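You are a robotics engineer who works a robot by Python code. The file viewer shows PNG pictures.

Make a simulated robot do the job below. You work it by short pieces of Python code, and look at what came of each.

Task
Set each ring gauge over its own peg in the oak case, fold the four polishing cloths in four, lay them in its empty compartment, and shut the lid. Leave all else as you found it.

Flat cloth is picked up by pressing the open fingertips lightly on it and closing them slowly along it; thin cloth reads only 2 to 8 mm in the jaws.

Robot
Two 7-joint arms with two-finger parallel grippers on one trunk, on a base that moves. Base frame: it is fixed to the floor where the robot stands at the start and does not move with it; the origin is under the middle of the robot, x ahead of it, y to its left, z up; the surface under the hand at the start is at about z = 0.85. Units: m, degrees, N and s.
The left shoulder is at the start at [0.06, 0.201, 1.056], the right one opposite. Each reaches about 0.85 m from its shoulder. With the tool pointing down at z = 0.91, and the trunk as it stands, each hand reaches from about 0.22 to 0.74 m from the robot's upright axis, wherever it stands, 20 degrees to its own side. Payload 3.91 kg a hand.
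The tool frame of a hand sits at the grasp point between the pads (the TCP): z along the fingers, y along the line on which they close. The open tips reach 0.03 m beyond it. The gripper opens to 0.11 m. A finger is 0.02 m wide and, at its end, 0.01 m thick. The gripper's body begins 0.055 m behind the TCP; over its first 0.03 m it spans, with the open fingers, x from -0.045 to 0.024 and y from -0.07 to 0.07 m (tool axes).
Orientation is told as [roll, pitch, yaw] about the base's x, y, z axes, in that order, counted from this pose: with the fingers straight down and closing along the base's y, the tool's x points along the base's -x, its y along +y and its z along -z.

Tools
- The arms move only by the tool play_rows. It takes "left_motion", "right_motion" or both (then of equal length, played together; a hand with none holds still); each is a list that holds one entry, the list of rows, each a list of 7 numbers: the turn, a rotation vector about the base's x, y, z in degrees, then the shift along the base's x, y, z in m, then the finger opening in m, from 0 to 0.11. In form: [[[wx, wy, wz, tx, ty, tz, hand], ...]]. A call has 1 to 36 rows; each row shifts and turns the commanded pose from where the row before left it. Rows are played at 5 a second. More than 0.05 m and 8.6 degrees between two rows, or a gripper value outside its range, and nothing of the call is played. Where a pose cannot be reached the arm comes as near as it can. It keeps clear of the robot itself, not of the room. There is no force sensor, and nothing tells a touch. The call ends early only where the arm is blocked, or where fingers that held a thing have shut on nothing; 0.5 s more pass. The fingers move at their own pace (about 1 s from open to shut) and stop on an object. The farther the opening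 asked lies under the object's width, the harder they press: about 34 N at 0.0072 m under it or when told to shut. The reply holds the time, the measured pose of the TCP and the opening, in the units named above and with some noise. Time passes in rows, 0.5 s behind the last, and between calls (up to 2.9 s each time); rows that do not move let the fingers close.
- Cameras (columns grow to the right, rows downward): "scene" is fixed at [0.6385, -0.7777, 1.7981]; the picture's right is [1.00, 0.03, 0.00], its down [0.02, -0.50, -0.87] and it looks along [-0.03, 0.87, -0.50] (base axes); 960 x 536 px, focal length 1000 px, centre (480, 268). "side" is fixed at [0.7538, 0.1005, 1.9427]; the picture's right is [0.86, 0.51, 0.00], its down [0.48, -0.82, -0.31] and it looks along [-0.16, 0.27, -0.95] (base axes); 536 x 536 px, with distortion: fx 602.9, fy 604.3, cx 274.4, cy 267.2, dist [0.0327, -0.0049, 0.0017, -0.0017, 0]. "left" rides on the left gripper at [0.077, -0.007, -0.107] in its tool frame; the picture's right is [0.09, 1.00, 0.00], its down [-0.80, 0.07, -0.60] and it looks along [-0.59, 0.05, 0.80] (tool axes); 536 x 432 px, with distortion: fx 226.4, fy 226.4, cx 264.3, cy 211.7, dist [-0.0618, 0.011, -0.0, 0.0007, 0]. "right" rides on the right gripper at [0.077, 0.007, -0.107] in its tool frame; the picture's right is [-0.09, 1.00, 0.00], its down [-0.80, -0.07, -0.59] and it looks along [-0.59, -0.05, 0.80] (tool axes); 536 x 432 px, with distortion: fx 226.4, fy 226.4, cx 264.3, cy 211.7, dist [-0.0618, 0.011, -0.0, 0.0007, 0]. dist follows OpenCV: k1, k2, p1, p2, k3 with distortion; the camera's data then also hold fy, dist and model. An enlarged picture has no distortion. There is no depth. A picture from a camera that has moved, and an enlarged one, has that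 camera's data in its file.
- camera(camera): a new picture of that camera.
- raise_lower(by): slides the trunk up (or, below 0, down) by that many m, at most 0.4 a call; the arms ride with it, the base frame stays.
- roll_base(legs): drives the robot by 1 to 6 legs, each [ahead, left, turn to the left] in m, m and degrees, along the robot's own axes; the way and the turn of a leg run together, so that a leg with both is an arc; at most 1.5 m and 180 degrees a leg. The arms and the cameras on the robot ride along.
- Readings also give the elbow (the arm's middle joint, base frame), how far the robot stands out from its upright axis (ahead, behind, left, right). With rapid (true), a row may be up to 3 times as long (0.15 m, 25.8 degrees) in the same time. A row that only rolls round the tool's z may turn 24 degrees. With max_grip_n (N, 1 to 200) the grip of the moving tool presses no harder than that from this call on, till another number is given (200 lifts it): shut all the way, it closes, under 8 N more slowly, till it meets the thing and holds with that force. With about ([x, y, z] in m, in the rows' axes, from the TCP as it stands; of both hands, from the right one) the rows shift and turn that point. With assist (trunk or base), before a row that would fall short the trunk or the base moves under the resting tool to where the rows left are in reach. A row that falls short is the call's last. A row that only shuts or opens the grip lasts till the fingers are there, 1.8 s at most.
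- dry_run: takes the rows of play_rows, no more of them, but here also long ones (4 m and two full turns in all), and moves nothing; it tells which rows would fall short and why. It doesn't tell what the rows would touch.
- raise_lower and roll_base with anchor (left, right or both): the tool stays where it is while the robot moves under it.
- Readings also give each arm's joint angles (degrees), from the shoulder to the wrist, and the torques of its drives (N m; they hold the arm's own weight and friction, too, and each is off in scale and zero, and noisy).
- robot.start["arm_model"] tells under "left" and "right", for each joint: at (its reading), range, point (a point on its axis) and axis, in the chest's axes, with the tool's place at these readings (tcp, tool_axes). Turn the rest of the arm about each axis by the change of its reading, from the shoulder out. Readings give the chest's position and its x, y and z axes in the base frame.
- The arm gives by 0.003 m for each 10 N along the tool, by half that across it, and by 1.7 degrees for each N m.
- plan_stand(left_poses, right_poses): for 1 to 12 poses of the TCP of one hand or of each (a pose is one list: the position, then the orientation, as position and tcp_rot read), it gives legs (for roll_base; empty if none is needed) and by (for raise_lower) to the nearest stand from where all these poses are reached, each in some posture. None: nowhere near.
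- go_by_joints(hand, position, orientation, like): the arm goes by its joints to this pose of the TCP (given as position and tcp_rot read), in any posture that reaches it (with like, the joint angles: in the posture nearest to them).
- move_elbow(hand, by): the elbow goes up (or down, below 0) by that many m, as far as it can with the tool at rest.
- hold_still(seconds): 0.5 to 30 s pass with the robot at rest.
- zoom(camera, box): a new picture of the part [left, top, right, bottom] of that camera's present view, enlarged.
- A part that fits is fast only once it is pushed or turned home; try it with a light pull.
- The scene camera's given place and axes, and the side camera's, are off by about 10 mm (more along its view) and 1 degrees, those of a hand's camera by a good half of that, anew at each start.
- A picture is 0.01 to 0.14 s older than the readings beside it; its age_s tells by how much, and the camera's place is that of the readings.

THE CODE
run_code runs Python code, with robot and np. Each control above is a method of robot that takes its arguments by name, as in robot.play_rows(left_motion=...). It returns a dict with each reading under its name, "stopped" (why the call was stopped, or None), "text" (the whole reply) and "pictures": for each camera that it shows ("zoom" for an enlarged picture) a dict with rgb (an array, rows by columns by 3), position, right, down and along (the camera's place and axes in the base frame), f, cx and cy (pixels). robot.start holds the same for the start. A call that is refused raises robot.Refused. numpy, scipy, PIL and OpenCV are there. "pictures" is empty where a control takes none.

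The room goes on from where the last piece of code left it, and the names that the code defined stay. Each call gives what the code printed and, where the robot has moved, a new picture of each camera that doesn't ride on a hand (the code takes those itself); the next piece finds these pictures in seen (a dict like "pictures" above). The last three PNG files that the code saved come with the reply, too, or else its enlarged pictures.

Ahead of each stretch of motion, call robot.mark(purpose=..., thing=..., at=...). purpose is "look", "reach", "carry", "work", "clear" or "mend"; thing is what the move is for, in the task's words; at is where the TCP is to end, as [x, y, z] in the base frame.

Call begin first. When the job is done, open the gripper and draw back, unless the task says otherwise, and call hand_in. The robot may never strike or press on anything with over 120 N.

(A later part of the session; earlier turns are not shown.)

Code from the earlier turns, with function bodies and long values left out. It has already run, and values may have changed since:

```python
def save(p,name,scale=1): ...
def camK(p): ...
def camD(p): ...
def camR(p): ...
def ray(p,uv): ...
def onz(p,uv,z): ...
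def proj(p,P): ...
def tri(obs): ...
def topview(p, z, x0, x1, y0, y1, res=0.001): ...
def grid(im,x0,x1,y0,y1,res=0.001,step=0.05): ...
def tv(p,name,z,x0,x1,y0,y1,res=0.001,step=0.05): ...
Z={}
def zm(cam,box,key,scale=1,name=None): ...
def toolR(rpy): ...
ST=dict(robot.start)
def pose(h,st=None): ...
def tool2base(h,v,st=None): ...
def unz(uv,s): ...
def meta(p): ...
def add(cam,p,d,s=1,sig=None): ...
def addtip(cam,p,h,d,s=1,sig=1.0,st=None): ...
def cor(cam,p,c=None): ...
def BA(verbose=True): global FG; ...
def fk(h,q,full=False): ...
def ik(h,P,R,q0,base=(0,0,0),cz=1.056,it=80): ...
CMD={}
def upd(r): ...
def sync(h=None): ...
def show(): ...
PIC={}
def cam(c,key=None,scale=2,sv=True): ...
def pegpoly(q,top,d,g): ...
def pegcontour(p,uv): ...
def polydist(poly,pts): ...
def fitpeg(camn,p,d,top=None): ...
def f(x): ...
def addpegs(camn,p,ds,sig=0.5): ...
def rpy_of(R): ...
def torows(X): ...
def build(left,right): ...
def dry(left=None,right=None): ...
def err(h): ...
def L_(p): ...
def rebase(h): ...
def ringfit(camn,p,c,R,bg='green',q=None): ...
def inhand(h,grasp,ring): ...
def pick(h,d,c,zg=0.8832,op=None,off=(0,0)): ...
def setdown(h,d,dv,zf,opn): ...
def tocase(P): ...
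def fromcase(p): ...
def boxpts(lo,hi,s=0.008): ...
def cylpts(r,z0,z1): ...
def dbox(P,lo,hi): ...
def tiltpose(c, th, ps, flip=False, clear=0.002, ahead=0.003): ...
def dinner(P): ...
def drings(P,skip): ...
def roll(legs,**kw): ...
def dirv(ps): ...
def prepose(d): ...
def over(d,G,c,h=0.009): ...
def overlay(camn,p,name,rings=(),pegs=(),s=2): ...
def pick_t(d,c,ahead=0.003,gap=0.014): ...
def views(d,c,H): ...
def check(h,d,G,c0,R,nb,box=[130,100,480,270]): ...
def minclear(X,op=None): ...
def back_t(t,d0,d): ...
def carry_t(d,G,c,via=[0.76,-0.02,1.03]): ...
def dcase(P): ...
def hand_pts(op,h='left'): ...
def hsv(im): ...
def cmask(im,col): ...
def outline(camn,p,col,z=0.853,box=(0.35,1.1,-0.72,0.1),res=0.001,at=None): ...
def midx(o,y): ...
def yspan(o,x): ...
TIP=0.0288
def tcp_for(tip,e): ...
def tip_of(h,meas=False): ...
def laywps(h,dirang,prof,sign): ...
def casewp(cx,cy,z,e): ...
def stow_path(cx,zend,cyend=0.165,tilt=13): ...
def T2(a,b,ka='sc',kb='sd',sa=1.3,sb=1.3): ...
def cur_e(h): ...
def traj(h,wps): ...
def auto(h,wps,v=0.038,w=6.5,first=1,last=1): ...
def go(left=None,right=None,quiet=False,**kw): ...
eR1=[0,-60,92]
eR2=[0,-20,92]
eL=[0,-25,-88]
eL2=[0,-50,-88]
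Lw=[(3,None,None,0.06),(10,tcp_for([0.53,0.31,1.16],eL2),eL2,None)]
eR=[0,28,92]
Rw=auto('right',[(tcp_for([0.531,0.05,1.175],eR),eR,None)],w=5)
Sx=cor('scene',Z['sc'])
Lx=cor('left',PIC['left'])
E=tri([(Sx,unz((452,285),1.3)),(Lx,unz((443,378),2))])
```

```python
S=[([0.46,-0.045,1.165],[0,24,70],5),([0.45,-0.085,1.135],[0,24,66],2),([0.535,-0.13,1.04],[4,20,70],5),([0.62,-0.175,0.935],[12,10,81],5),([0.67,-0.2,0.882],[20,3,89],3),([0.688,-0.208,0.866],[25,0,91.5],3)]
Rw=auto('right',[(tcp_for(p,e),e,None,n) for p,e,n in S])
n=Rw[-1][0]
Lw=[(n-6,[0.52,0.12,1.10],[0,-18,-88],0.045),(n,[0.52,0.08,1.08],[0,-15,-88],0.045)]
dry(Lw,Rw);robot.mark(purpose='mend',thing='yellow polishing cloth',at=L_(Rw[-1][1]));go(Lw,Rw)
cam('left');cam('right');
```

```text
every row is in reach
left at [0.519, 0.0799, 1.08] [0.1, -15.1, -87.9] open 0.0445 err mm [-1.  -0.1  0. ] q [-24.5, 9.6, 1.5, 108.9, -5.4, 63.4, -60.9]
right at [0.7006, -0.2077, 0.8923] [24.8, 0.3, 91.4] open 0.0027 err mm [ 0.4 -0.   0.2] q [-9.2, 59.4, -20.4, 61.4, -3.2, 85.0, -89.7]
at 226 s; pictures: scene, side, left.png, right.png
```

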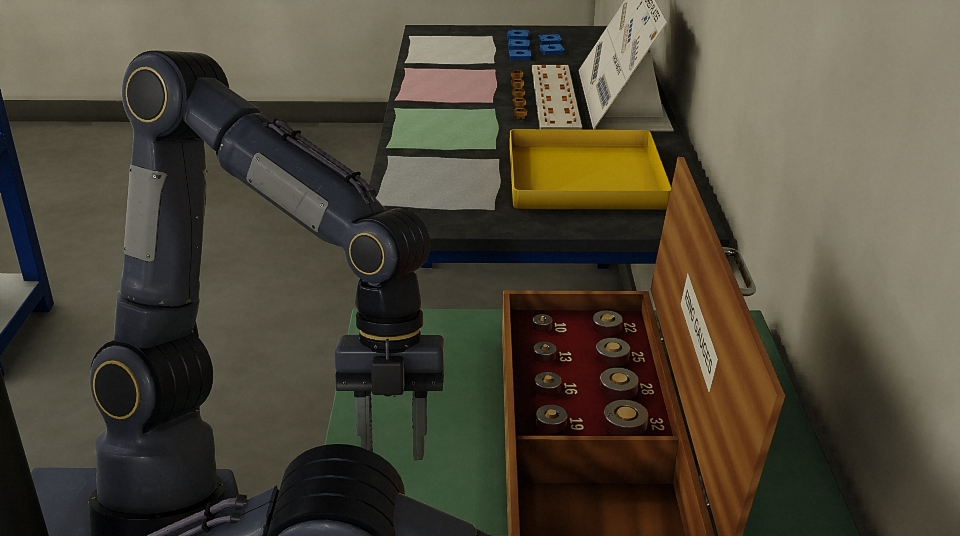

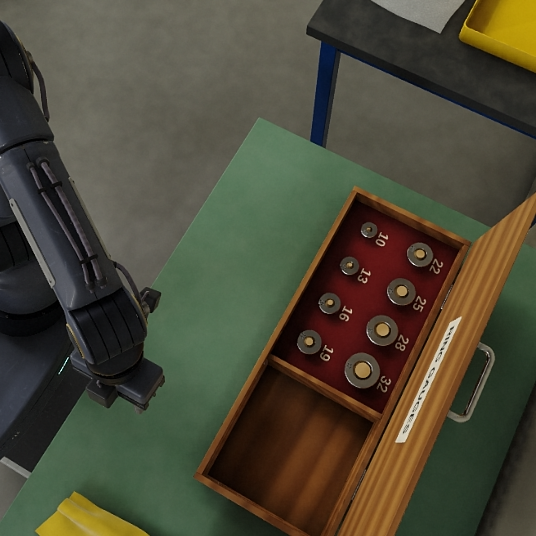

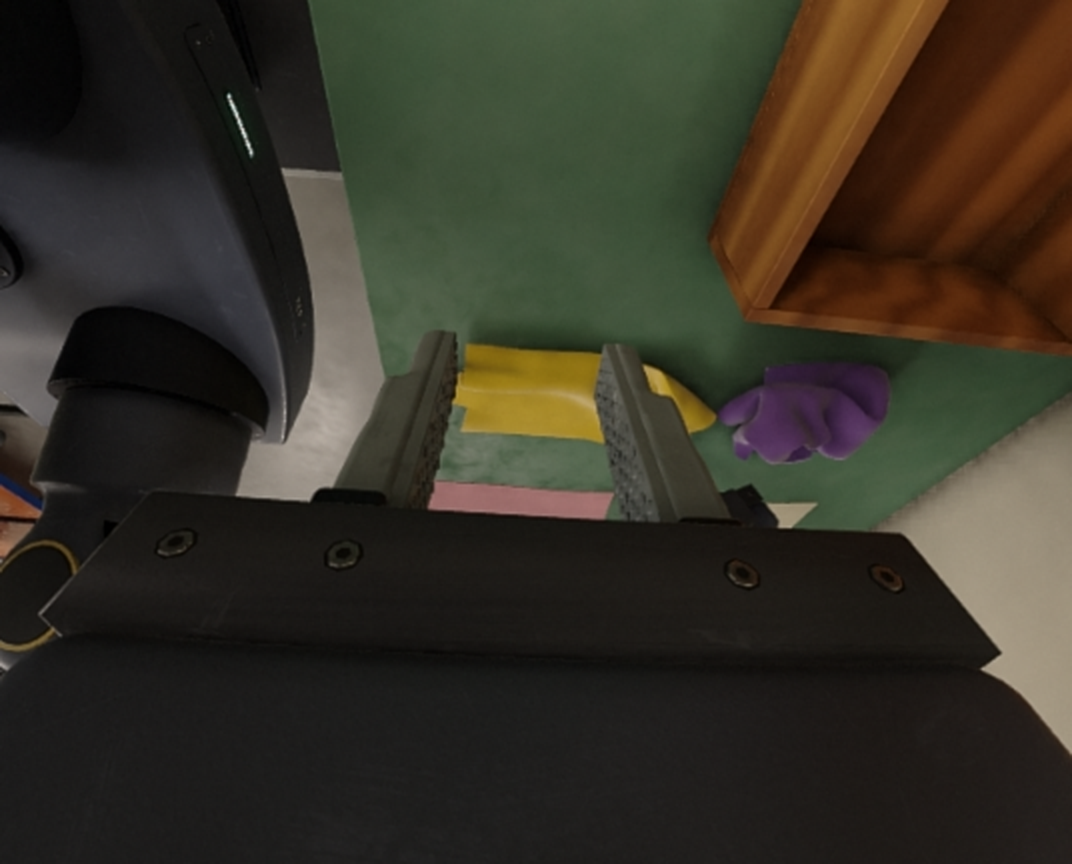

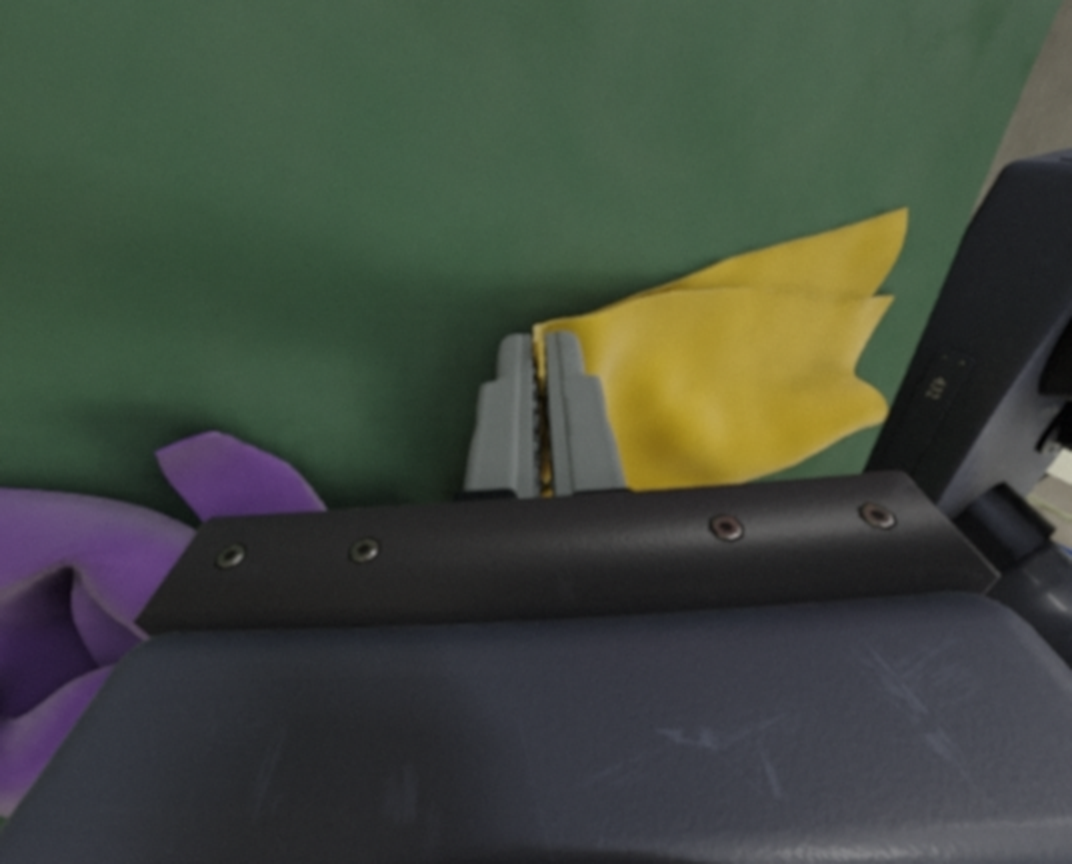

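```python
zm('left',[215,150,375,240],'lz',2);zm('right',[255,90,465,260],'rz',2)
tv(cor('right',Z['rz']),'a.png',0.856,0.38,0.76,-0.32,0.0,0.0005)
```

```text
at 226 s; pictures: lz.png, rz.png, a.png
```

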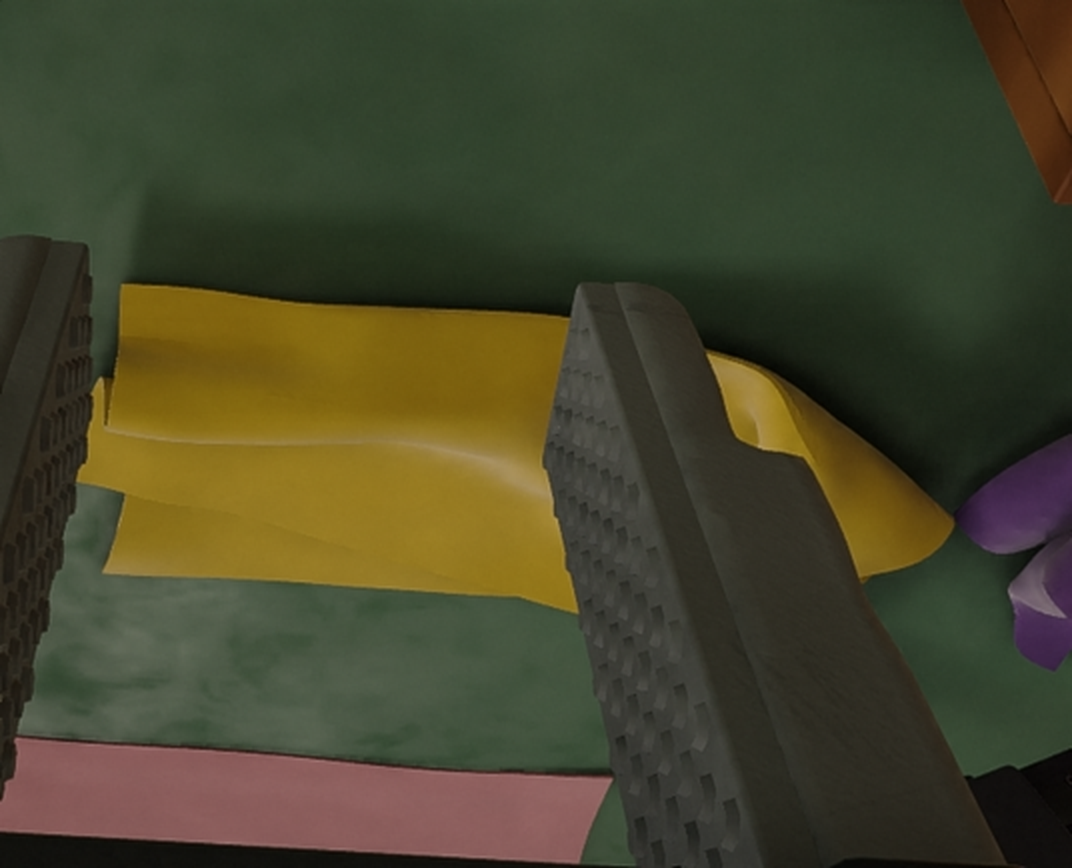

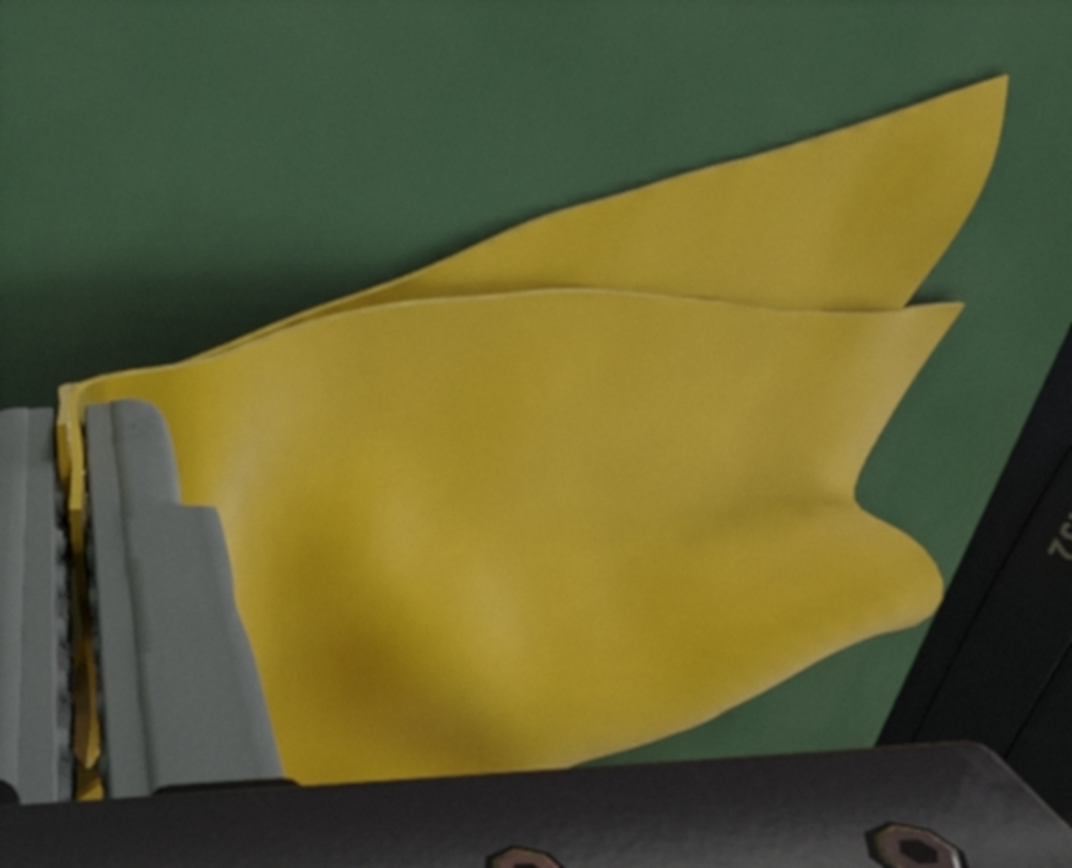

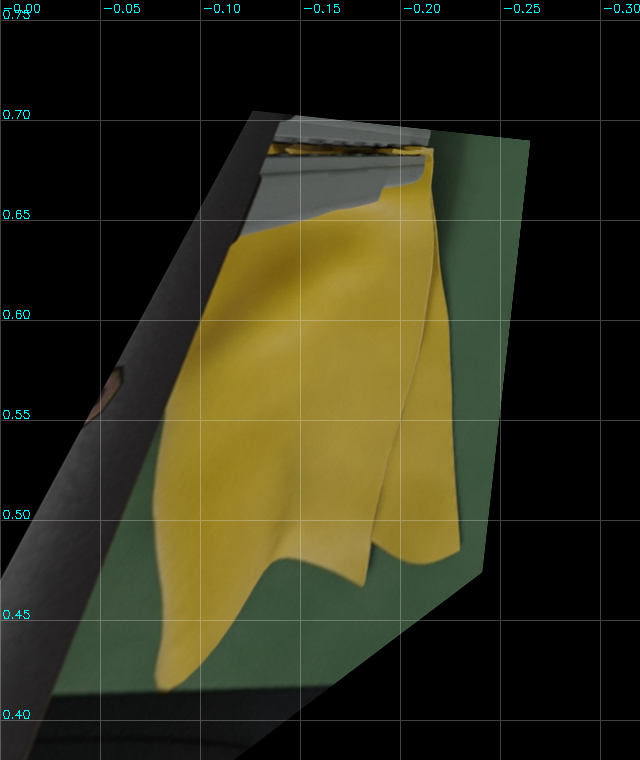

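```python
Lw=auto('left',[([0.615,-0.045,0.99],[0,-15,-88],0.07)])
X=traj('left',Lw);print([round(1000*minclear(X[i:i+1])) for i in range(len(X))])
dry(Lw);robot.mark(purpose='mend',thing='yellow polishing cloth',at=L_(Lw[-1][1]));go(Lw)
cam('left');zm('left',[200,120,400,270],'lz2',2)
```

```text
[142, 129, 108, 83, 60, 54, 63, 68]
every row is in reach
left at [0.6142, -0.0458, 0.9899] [0.2, -15.1, -88.1] open 0.0695 err mm [-0.8 -0.8 -0.1] q [-30.6, 39.9, 0.6, 90.8, -6.1, 51.7, -54.8]
at 228 s; pictures: scene, side, left.png, lz2.png
```

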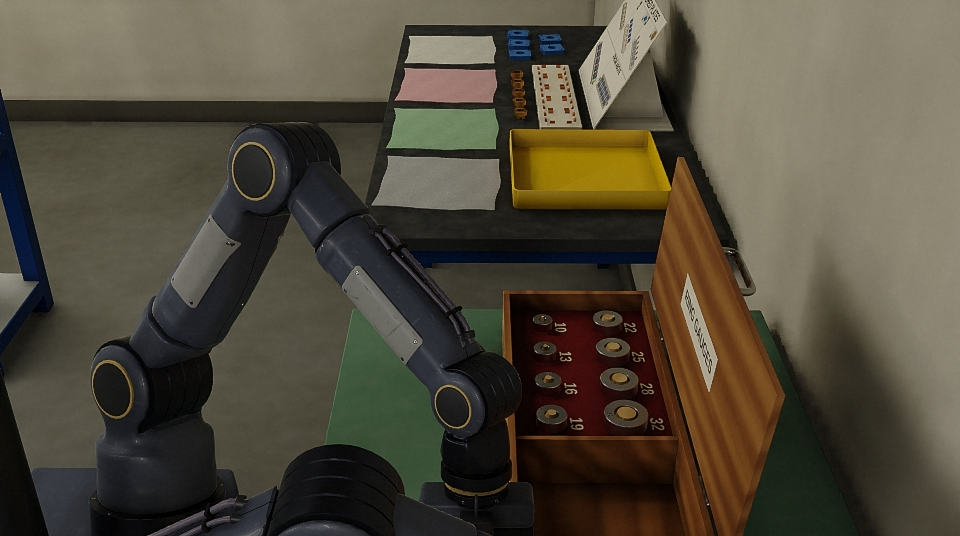

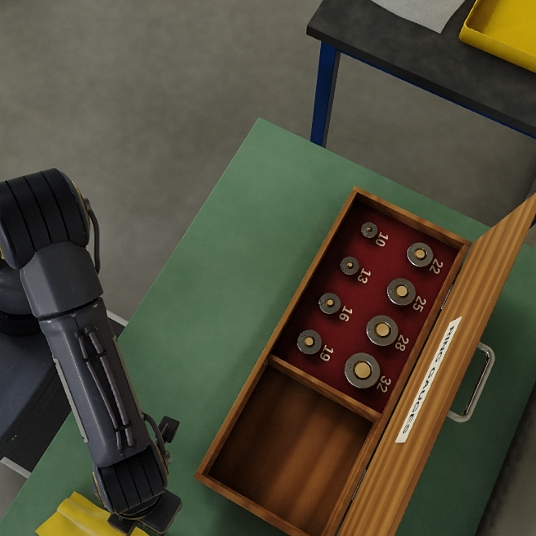

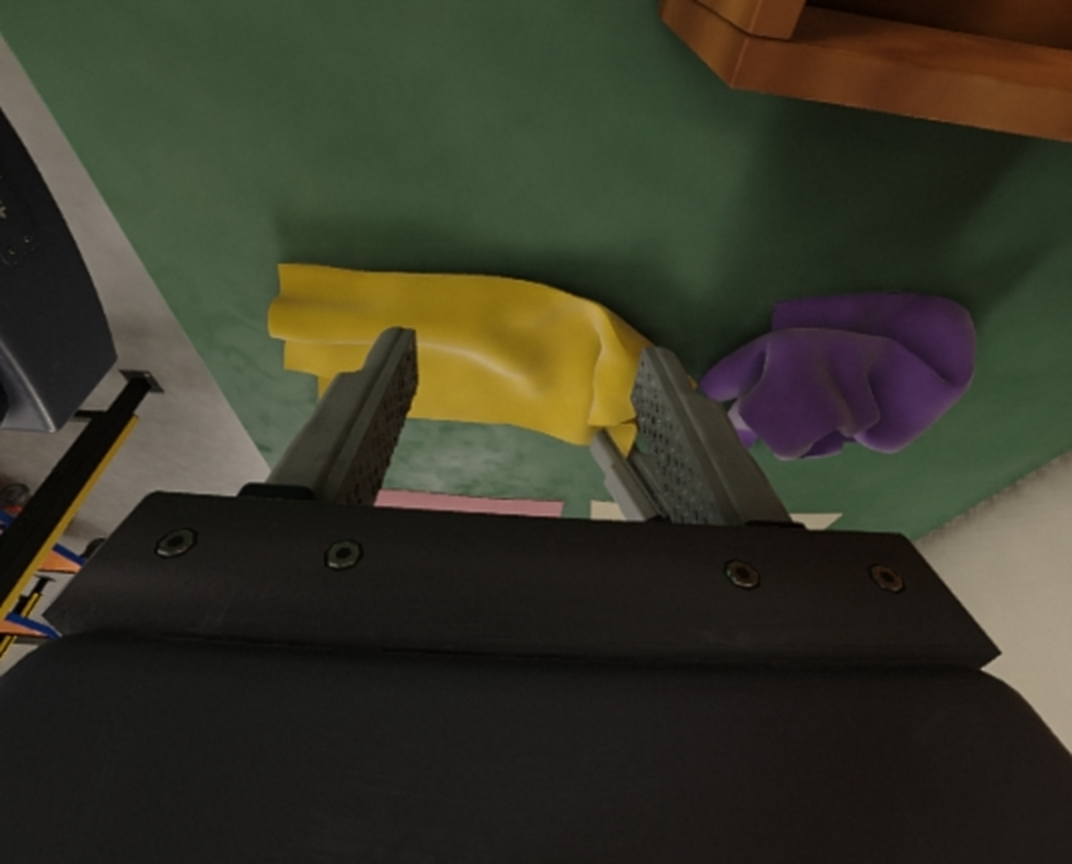

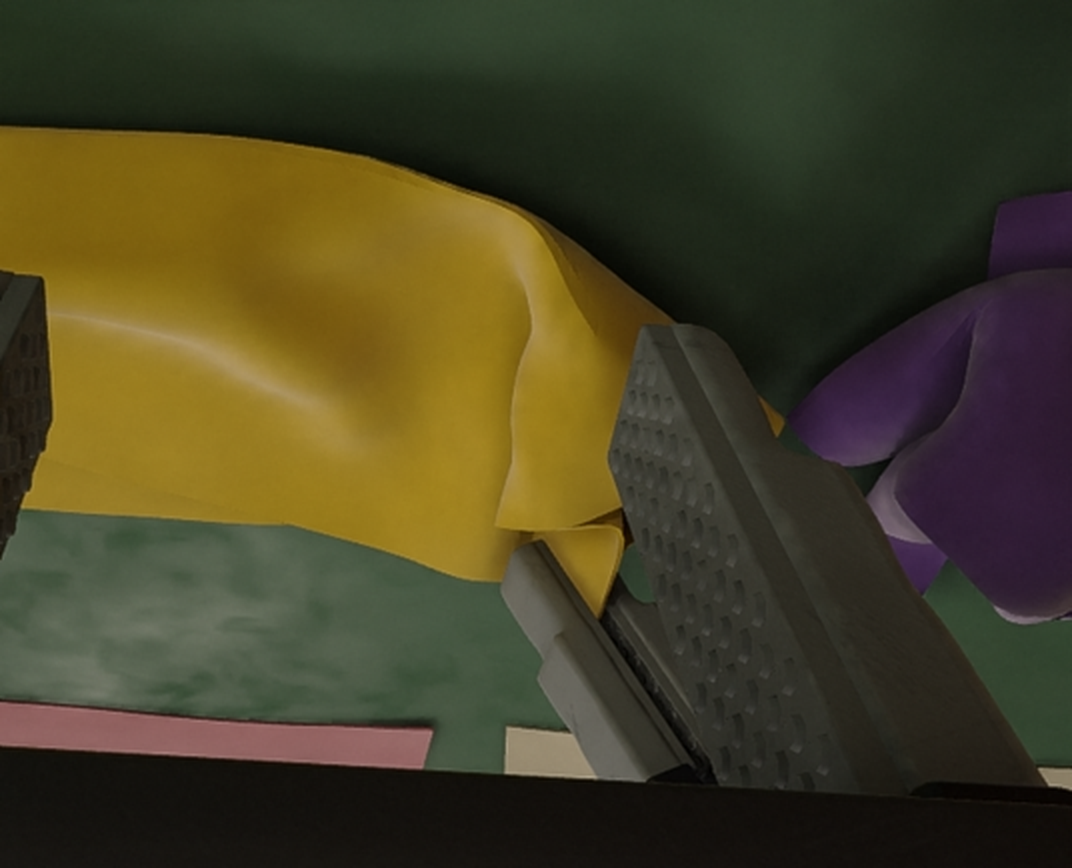

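```python
eL=[0,-62,-88]
Lw=[(10,tcp_for([0.545,-0.04,1.075],eL),eL,0.06)]
S=[([0.66,-0.215,0.95],[15,5,91.5],4),([0.59,-0.24,1.08],[3,25,92],5),([0.55,-0.26,1.18],[0,44,92],5)]
Rw=auto('right',[(tcp_for(p,e),e,None,n) for p,e,n in S])
dry(Lw,Rw);robot.mark(purpose='mend',thing='yellow polishing cloth',at=L_(Rw[-1][1]));go(Lw,Rw)
cam('left');cam('right');zm('left',[190,70,340,260],'lz',2)
```

```text
every row is in reach
left at [0.5435, -0.0151, 1.0883] [0.1, -62.0, -88.0] open 0.0616 err mm [-0.6 -0.5 -0.2] q [13.4, 20.6, 33.3, 115.7, 45.3, 42.2, -105.9]
right at [0.5495, -0.2406, 1.2012] [0.2, 43.9, 92.1] open 0.0027 err mm [ 0.2 -0.6  0.5] q [-55.4, 14.2, -29.7, 93.7, -50.2, 103.5, -64.6]
at 233 s; pictures: scene, side, left.png, right.png, lz.png
```

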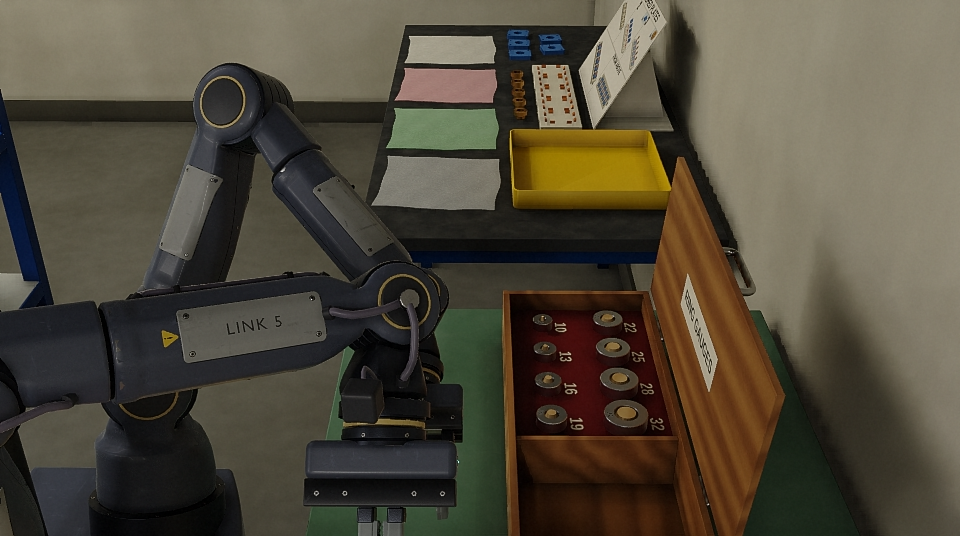

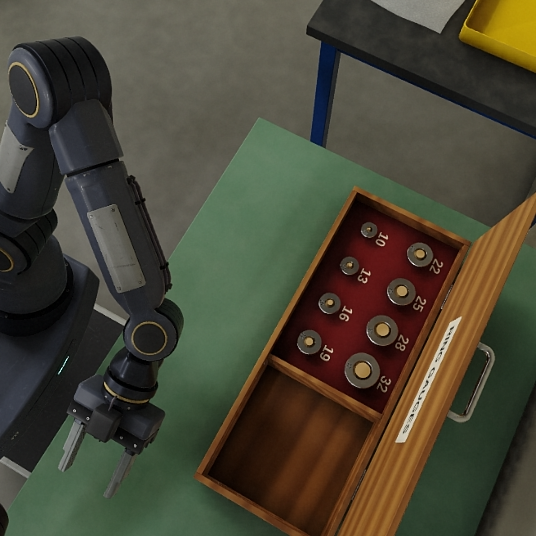

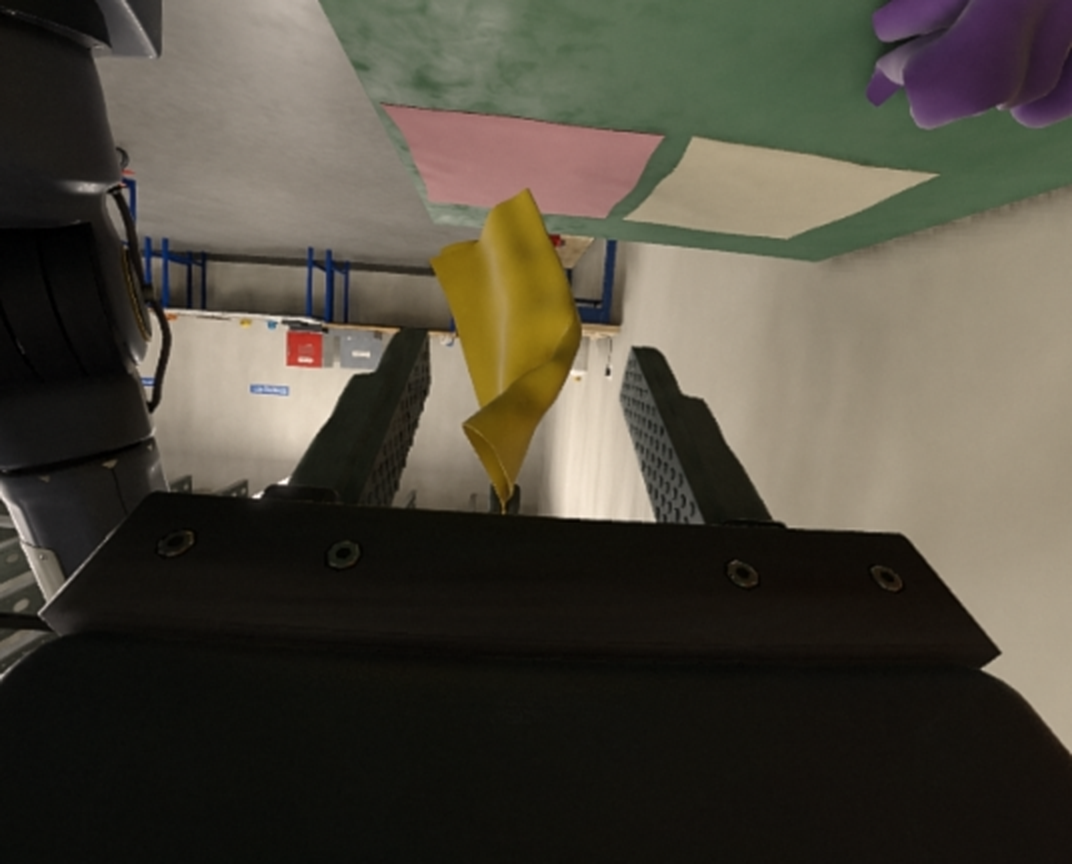

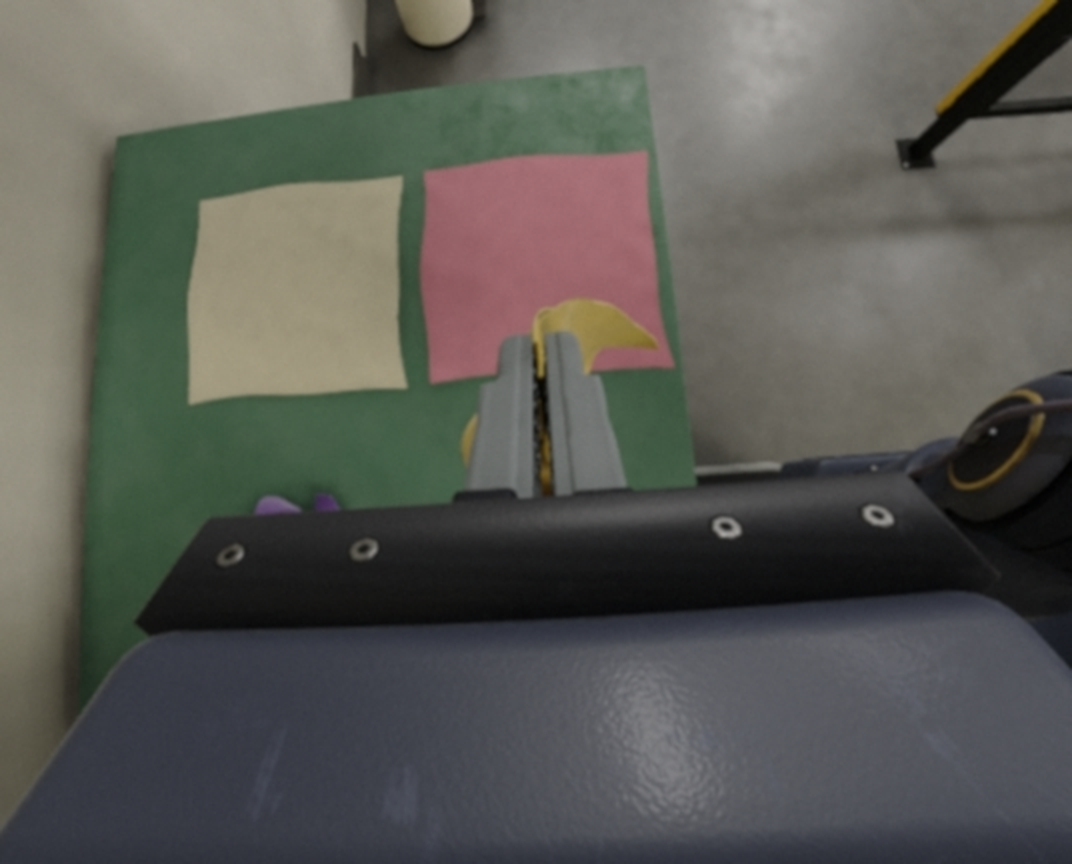

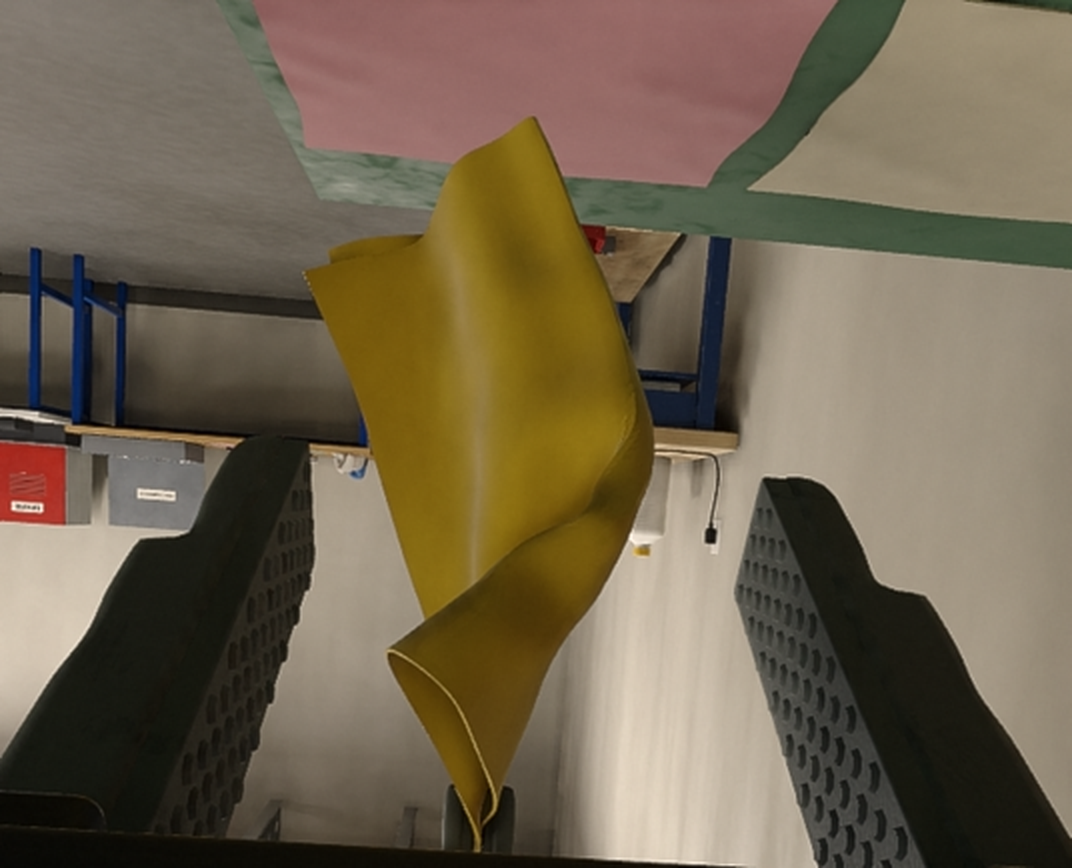

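```python
Lx=cor('left',Z['lz']);d=ray(Lx,unz((389,653),2))[0];o=np.array(Lx['position'])
Cn=tool2base('right',[0.008,0,0.007]);print(Cn,o,d)
for Rr in(0.10,0.11,0.12,0.125):
    b=d@(o-Cn);c=(o-Cn)@(o-Cn)-Rr**2;t=-b-np.sqrt(b*b-c);print(Rr,o+t*d)
for uv in[(540,540),(640,420),(487,790)]:
    dd=ray(Lx,unz(uv,2))[0];print(uv,[np.round(o+dd*(y-o[1])/dd[1],3) for y in(-0.16,-0.19,-0.22)])
```

```text
[ 0.5499 -0.2512  1.2017] [0.5318 0.1079 1.0724] [-0.0492 -0.9876  0.149 ]
0.1 [ 0.5162 -0.2052  1.1196]
0.11 [ 0.517  -0.189   1.1171]
0.12 [ 0.5177 -0.1747  1.115 ]
0.125 [ 0.518 -0.168  1.114]
(540, 540) [array([ 0.556, -0.16 ,  1.08 ]), array([ 0.559, -0.19 ,  1.081]), array([ 0.562, -0.22 ,  1.082])]
(640, 420) [array([ 0.58 , -0.16 ,  1.047]), array([ 0.586, -0.19 ,  1.044]), array([ 0.591, -0.22 ,  1.041])]
(487, 790) [array([ 0.547, -0.16 ,  1.149]), array([ 0.549, -0.19 ,  1.158]), array([ 0.55 , -0.22 ,  1.166])]
at 233 s; pictures: none, as the robot has not moved
```

```python
E=np.array([0.517,-0.18,1.116]);eL=[0,-64,-52];R=toolR(eL);ob1=(Lx,unz((389,653),2))
tip=E+0.025*R[:,2]-0.006*R[:,0]
Lw=auto('left',[(tcp_for(tip-0.06*R[:,2],eL),eL,0.06)]);dry(Lw)
robot.mark(purpose='mend',thing='yellow polishing cloth',at=L_(Lw[-1][1]));go(Lw)
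zm('left',[180,90,360,260],'lz2',2);print(proj(cor('left',Z['lz2']),E)*2)
```

```text
every row is in reach
left at [0.4824, -0.138, 1.1487] [-0.3, -63.8, -51.4] open 0.0616 err mm [-0.9 -1.1 -0.7] q [-6.9, 21.7, 61.3, 124.1, 76.8, -29.7, -91.2]
[512.7902 343.8107]
at 236 s; pictures: scene, side, lz2.png
```

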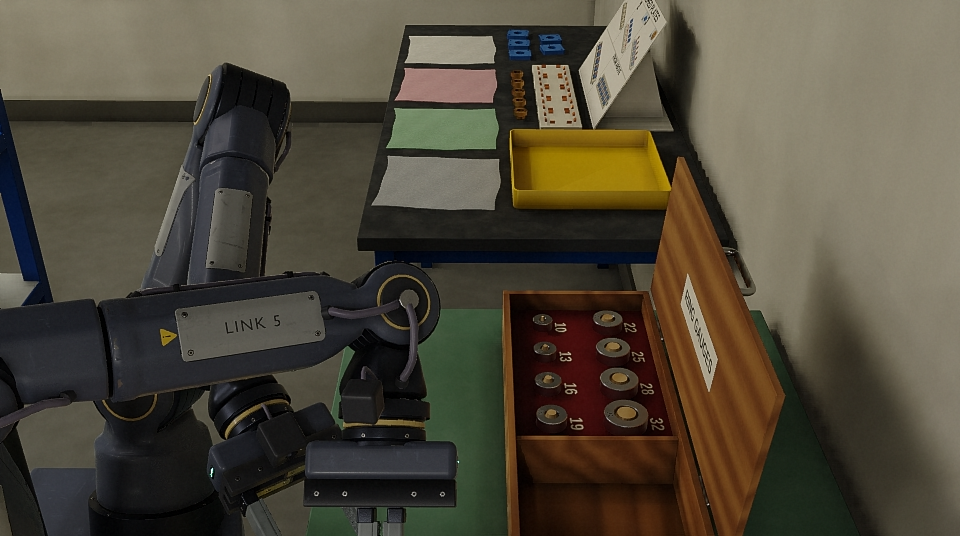

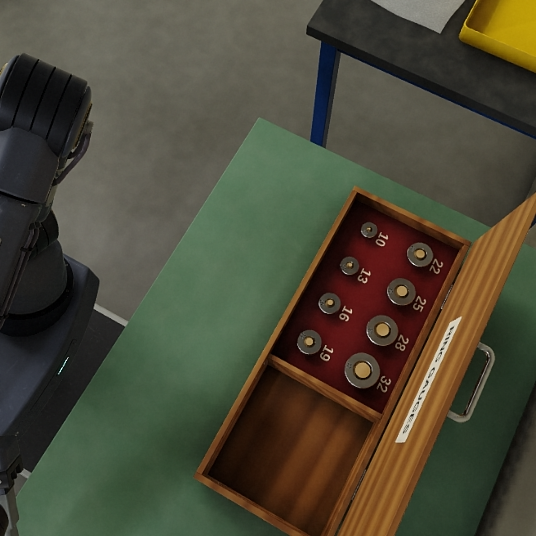

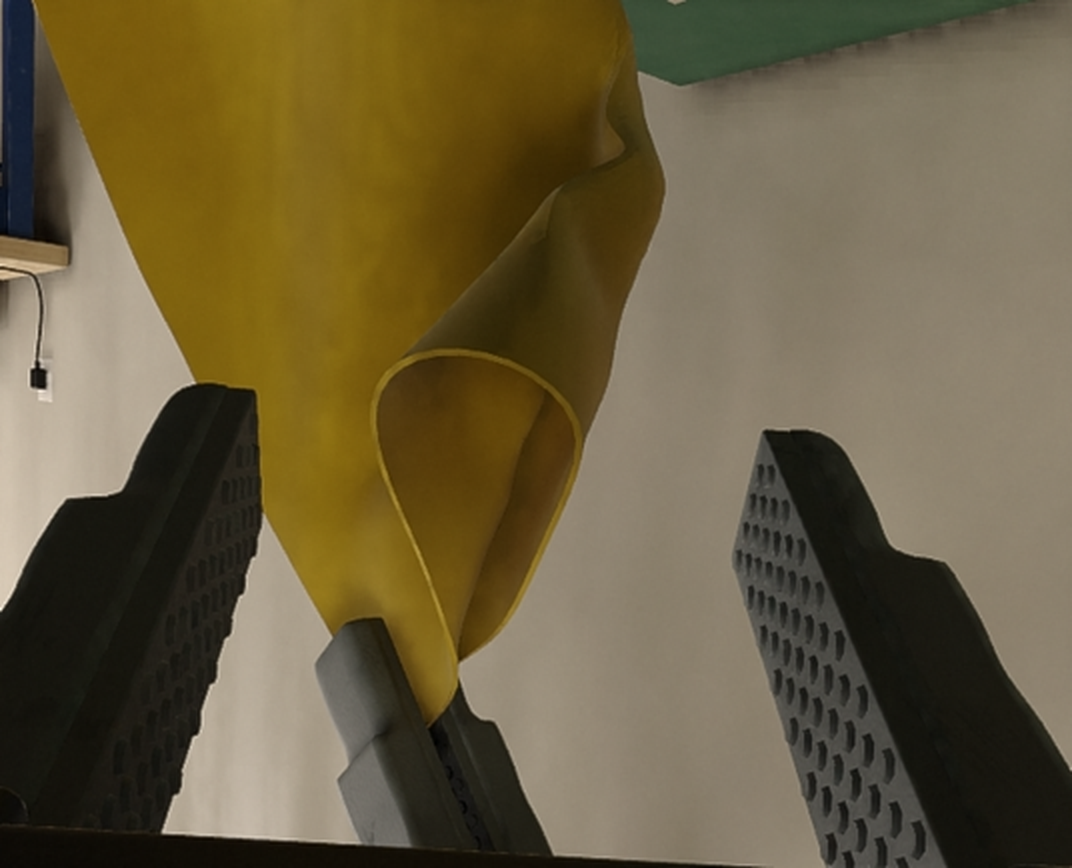

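```python
L2x=cor('left',Z['lz2'])
print(tri([ob1,(L2x,unz((400,362),2))]),tri([(Lx,unz((410,660),2)),(L2x,unz((470,351),2))]))
E=tri([(Lx,unz((405,657),2)),(L2x,unz((460,350),2))])[0];print(E)
tip=E+0.024*R[:,2]-0.006*R[:,0]
Lw=[(5,tcp_for(tip,eL),eL,0.058)];dry(Lw)
robot.mark(purpose='mend',thing='yellow polishing cloth',at=L_(Lw[-1][1]));go(Lw)
zm('left',[180,90,360,260],'lz3',1.5)
```

```text
(array([ 0.5159, -0.2076,  1.1194]), [[-0.2, -0.8], [0.4, 1.5]]) (array([ 0.5225, -0.1964,  1.1182]), [[-0.7, -3.0], [1.3, 5.5]])
[ 0.521  -0.1974  1.1179]
every row is in reach
left at [0.5192, -0.1976, 1.1251] [-0.2, -63.8, -51.5] open 0.0585 err mm [-0.8 -1.5 -0.3] q [-17.0, 37.5, 53.8, 114.5, 66.6, -36.6, -89.4]
at 237 s; pictures: scene, side, lz3.png
```

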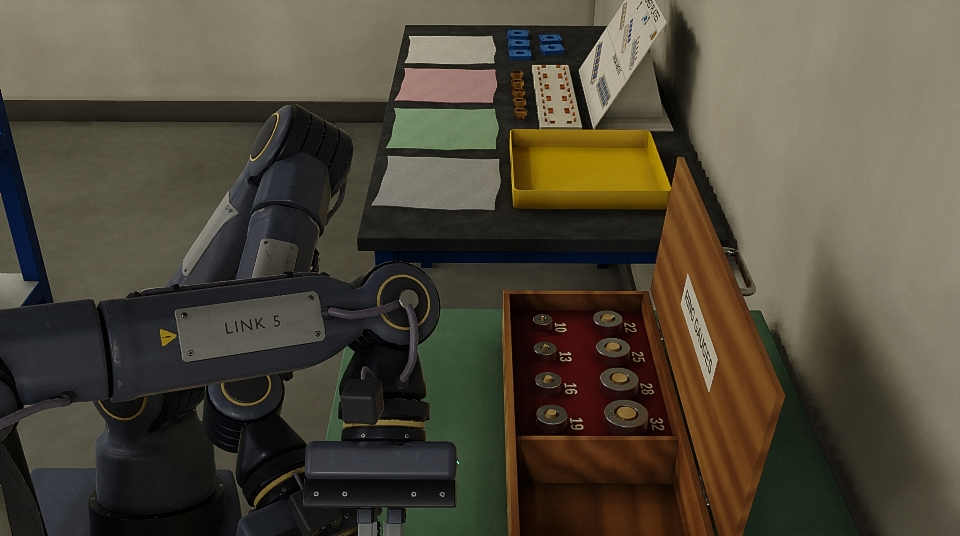

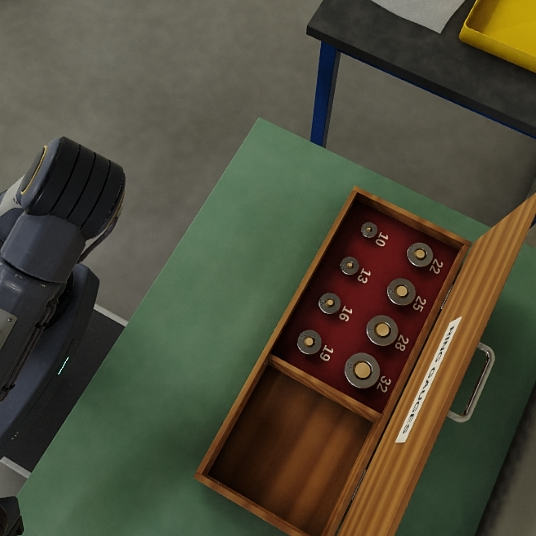

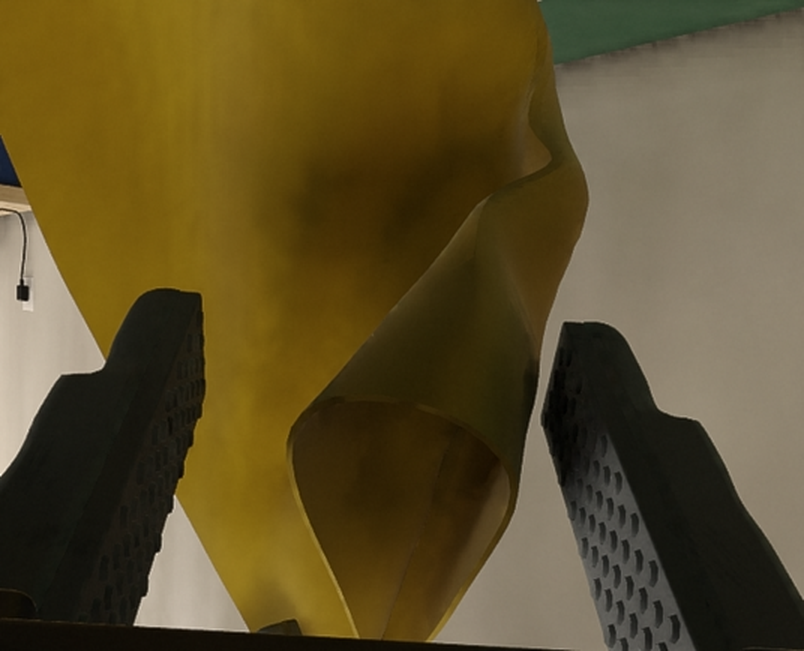

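```python
P=CMD['left'][0]+0.004*R[:,1]
go([(6,P,None,0.0),(7,None,None,0.0)])
assert ST['left_opening']>0.0015
eL=[0,-13,-88.4];eR=[0,-13,91.6]
Lw=[(14,tcp_for([0.547,-0.10,1.17],eL),eL,None)];Rw=[(14,tcp_for([0.55,-0.20,1.17],eR),eR,None)]
X,_=build(Lw,Rw)
tp=lambda x:x[:3]+TIP*toolR(x[3:6])[:,2]
print([round(np.linalg.norm(tp(a)-tp(b)),3) for a,b in zip(X['left'],X['right'])])
dry(Lw,Rw);robot.mark(purpose='mend',thing='yellow polishing cloth',at=L_(Lw[-1][1]));go(Lw,Rw)
cam('left');cam('right');
```

```text
left at [0.5221, -0.1945, 1.1255] [0.3, -63.8, -52.0] open 0.003 err mm [-1.1 -0.9  0.1] q [-16.4, 37.1, 53.6, 114.6, 66.7, -36.0, -89.9]
[np.float64(0.082), np.float64(0.081), np.float64(0.08), np.float64(0.078), np.float64(0.077), np.float64(0.076), np.float64(0.077), np.float64(0.079), np.float64(0.082), np.float64(0.086), np.float64(0.09), np.float64(0.094), np.float64(0.097), np.float64(0.099), np.float64(0.1)]
every row is in reach
left at [0.5462, -0.0989, 1.1985] [0.1, -13.4, -88.8] open 0.003 err mm [-0.6 -5.4  0.4] q [-71.9, 36.2, -41.7, 69.3, 17.7, 86.3, -56.7]
right at [0.5505, -0.2038, 1.1976] [0.0, -13.3, 91.8] open 0.0027 err mm [ 0.3  2.7 -0.5] q [-44.0, 3.6, -34.5, 86.6, -4.7, 91.5, -80.8]
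at 250 s; pictures: scene, side, left.png, right.png
```

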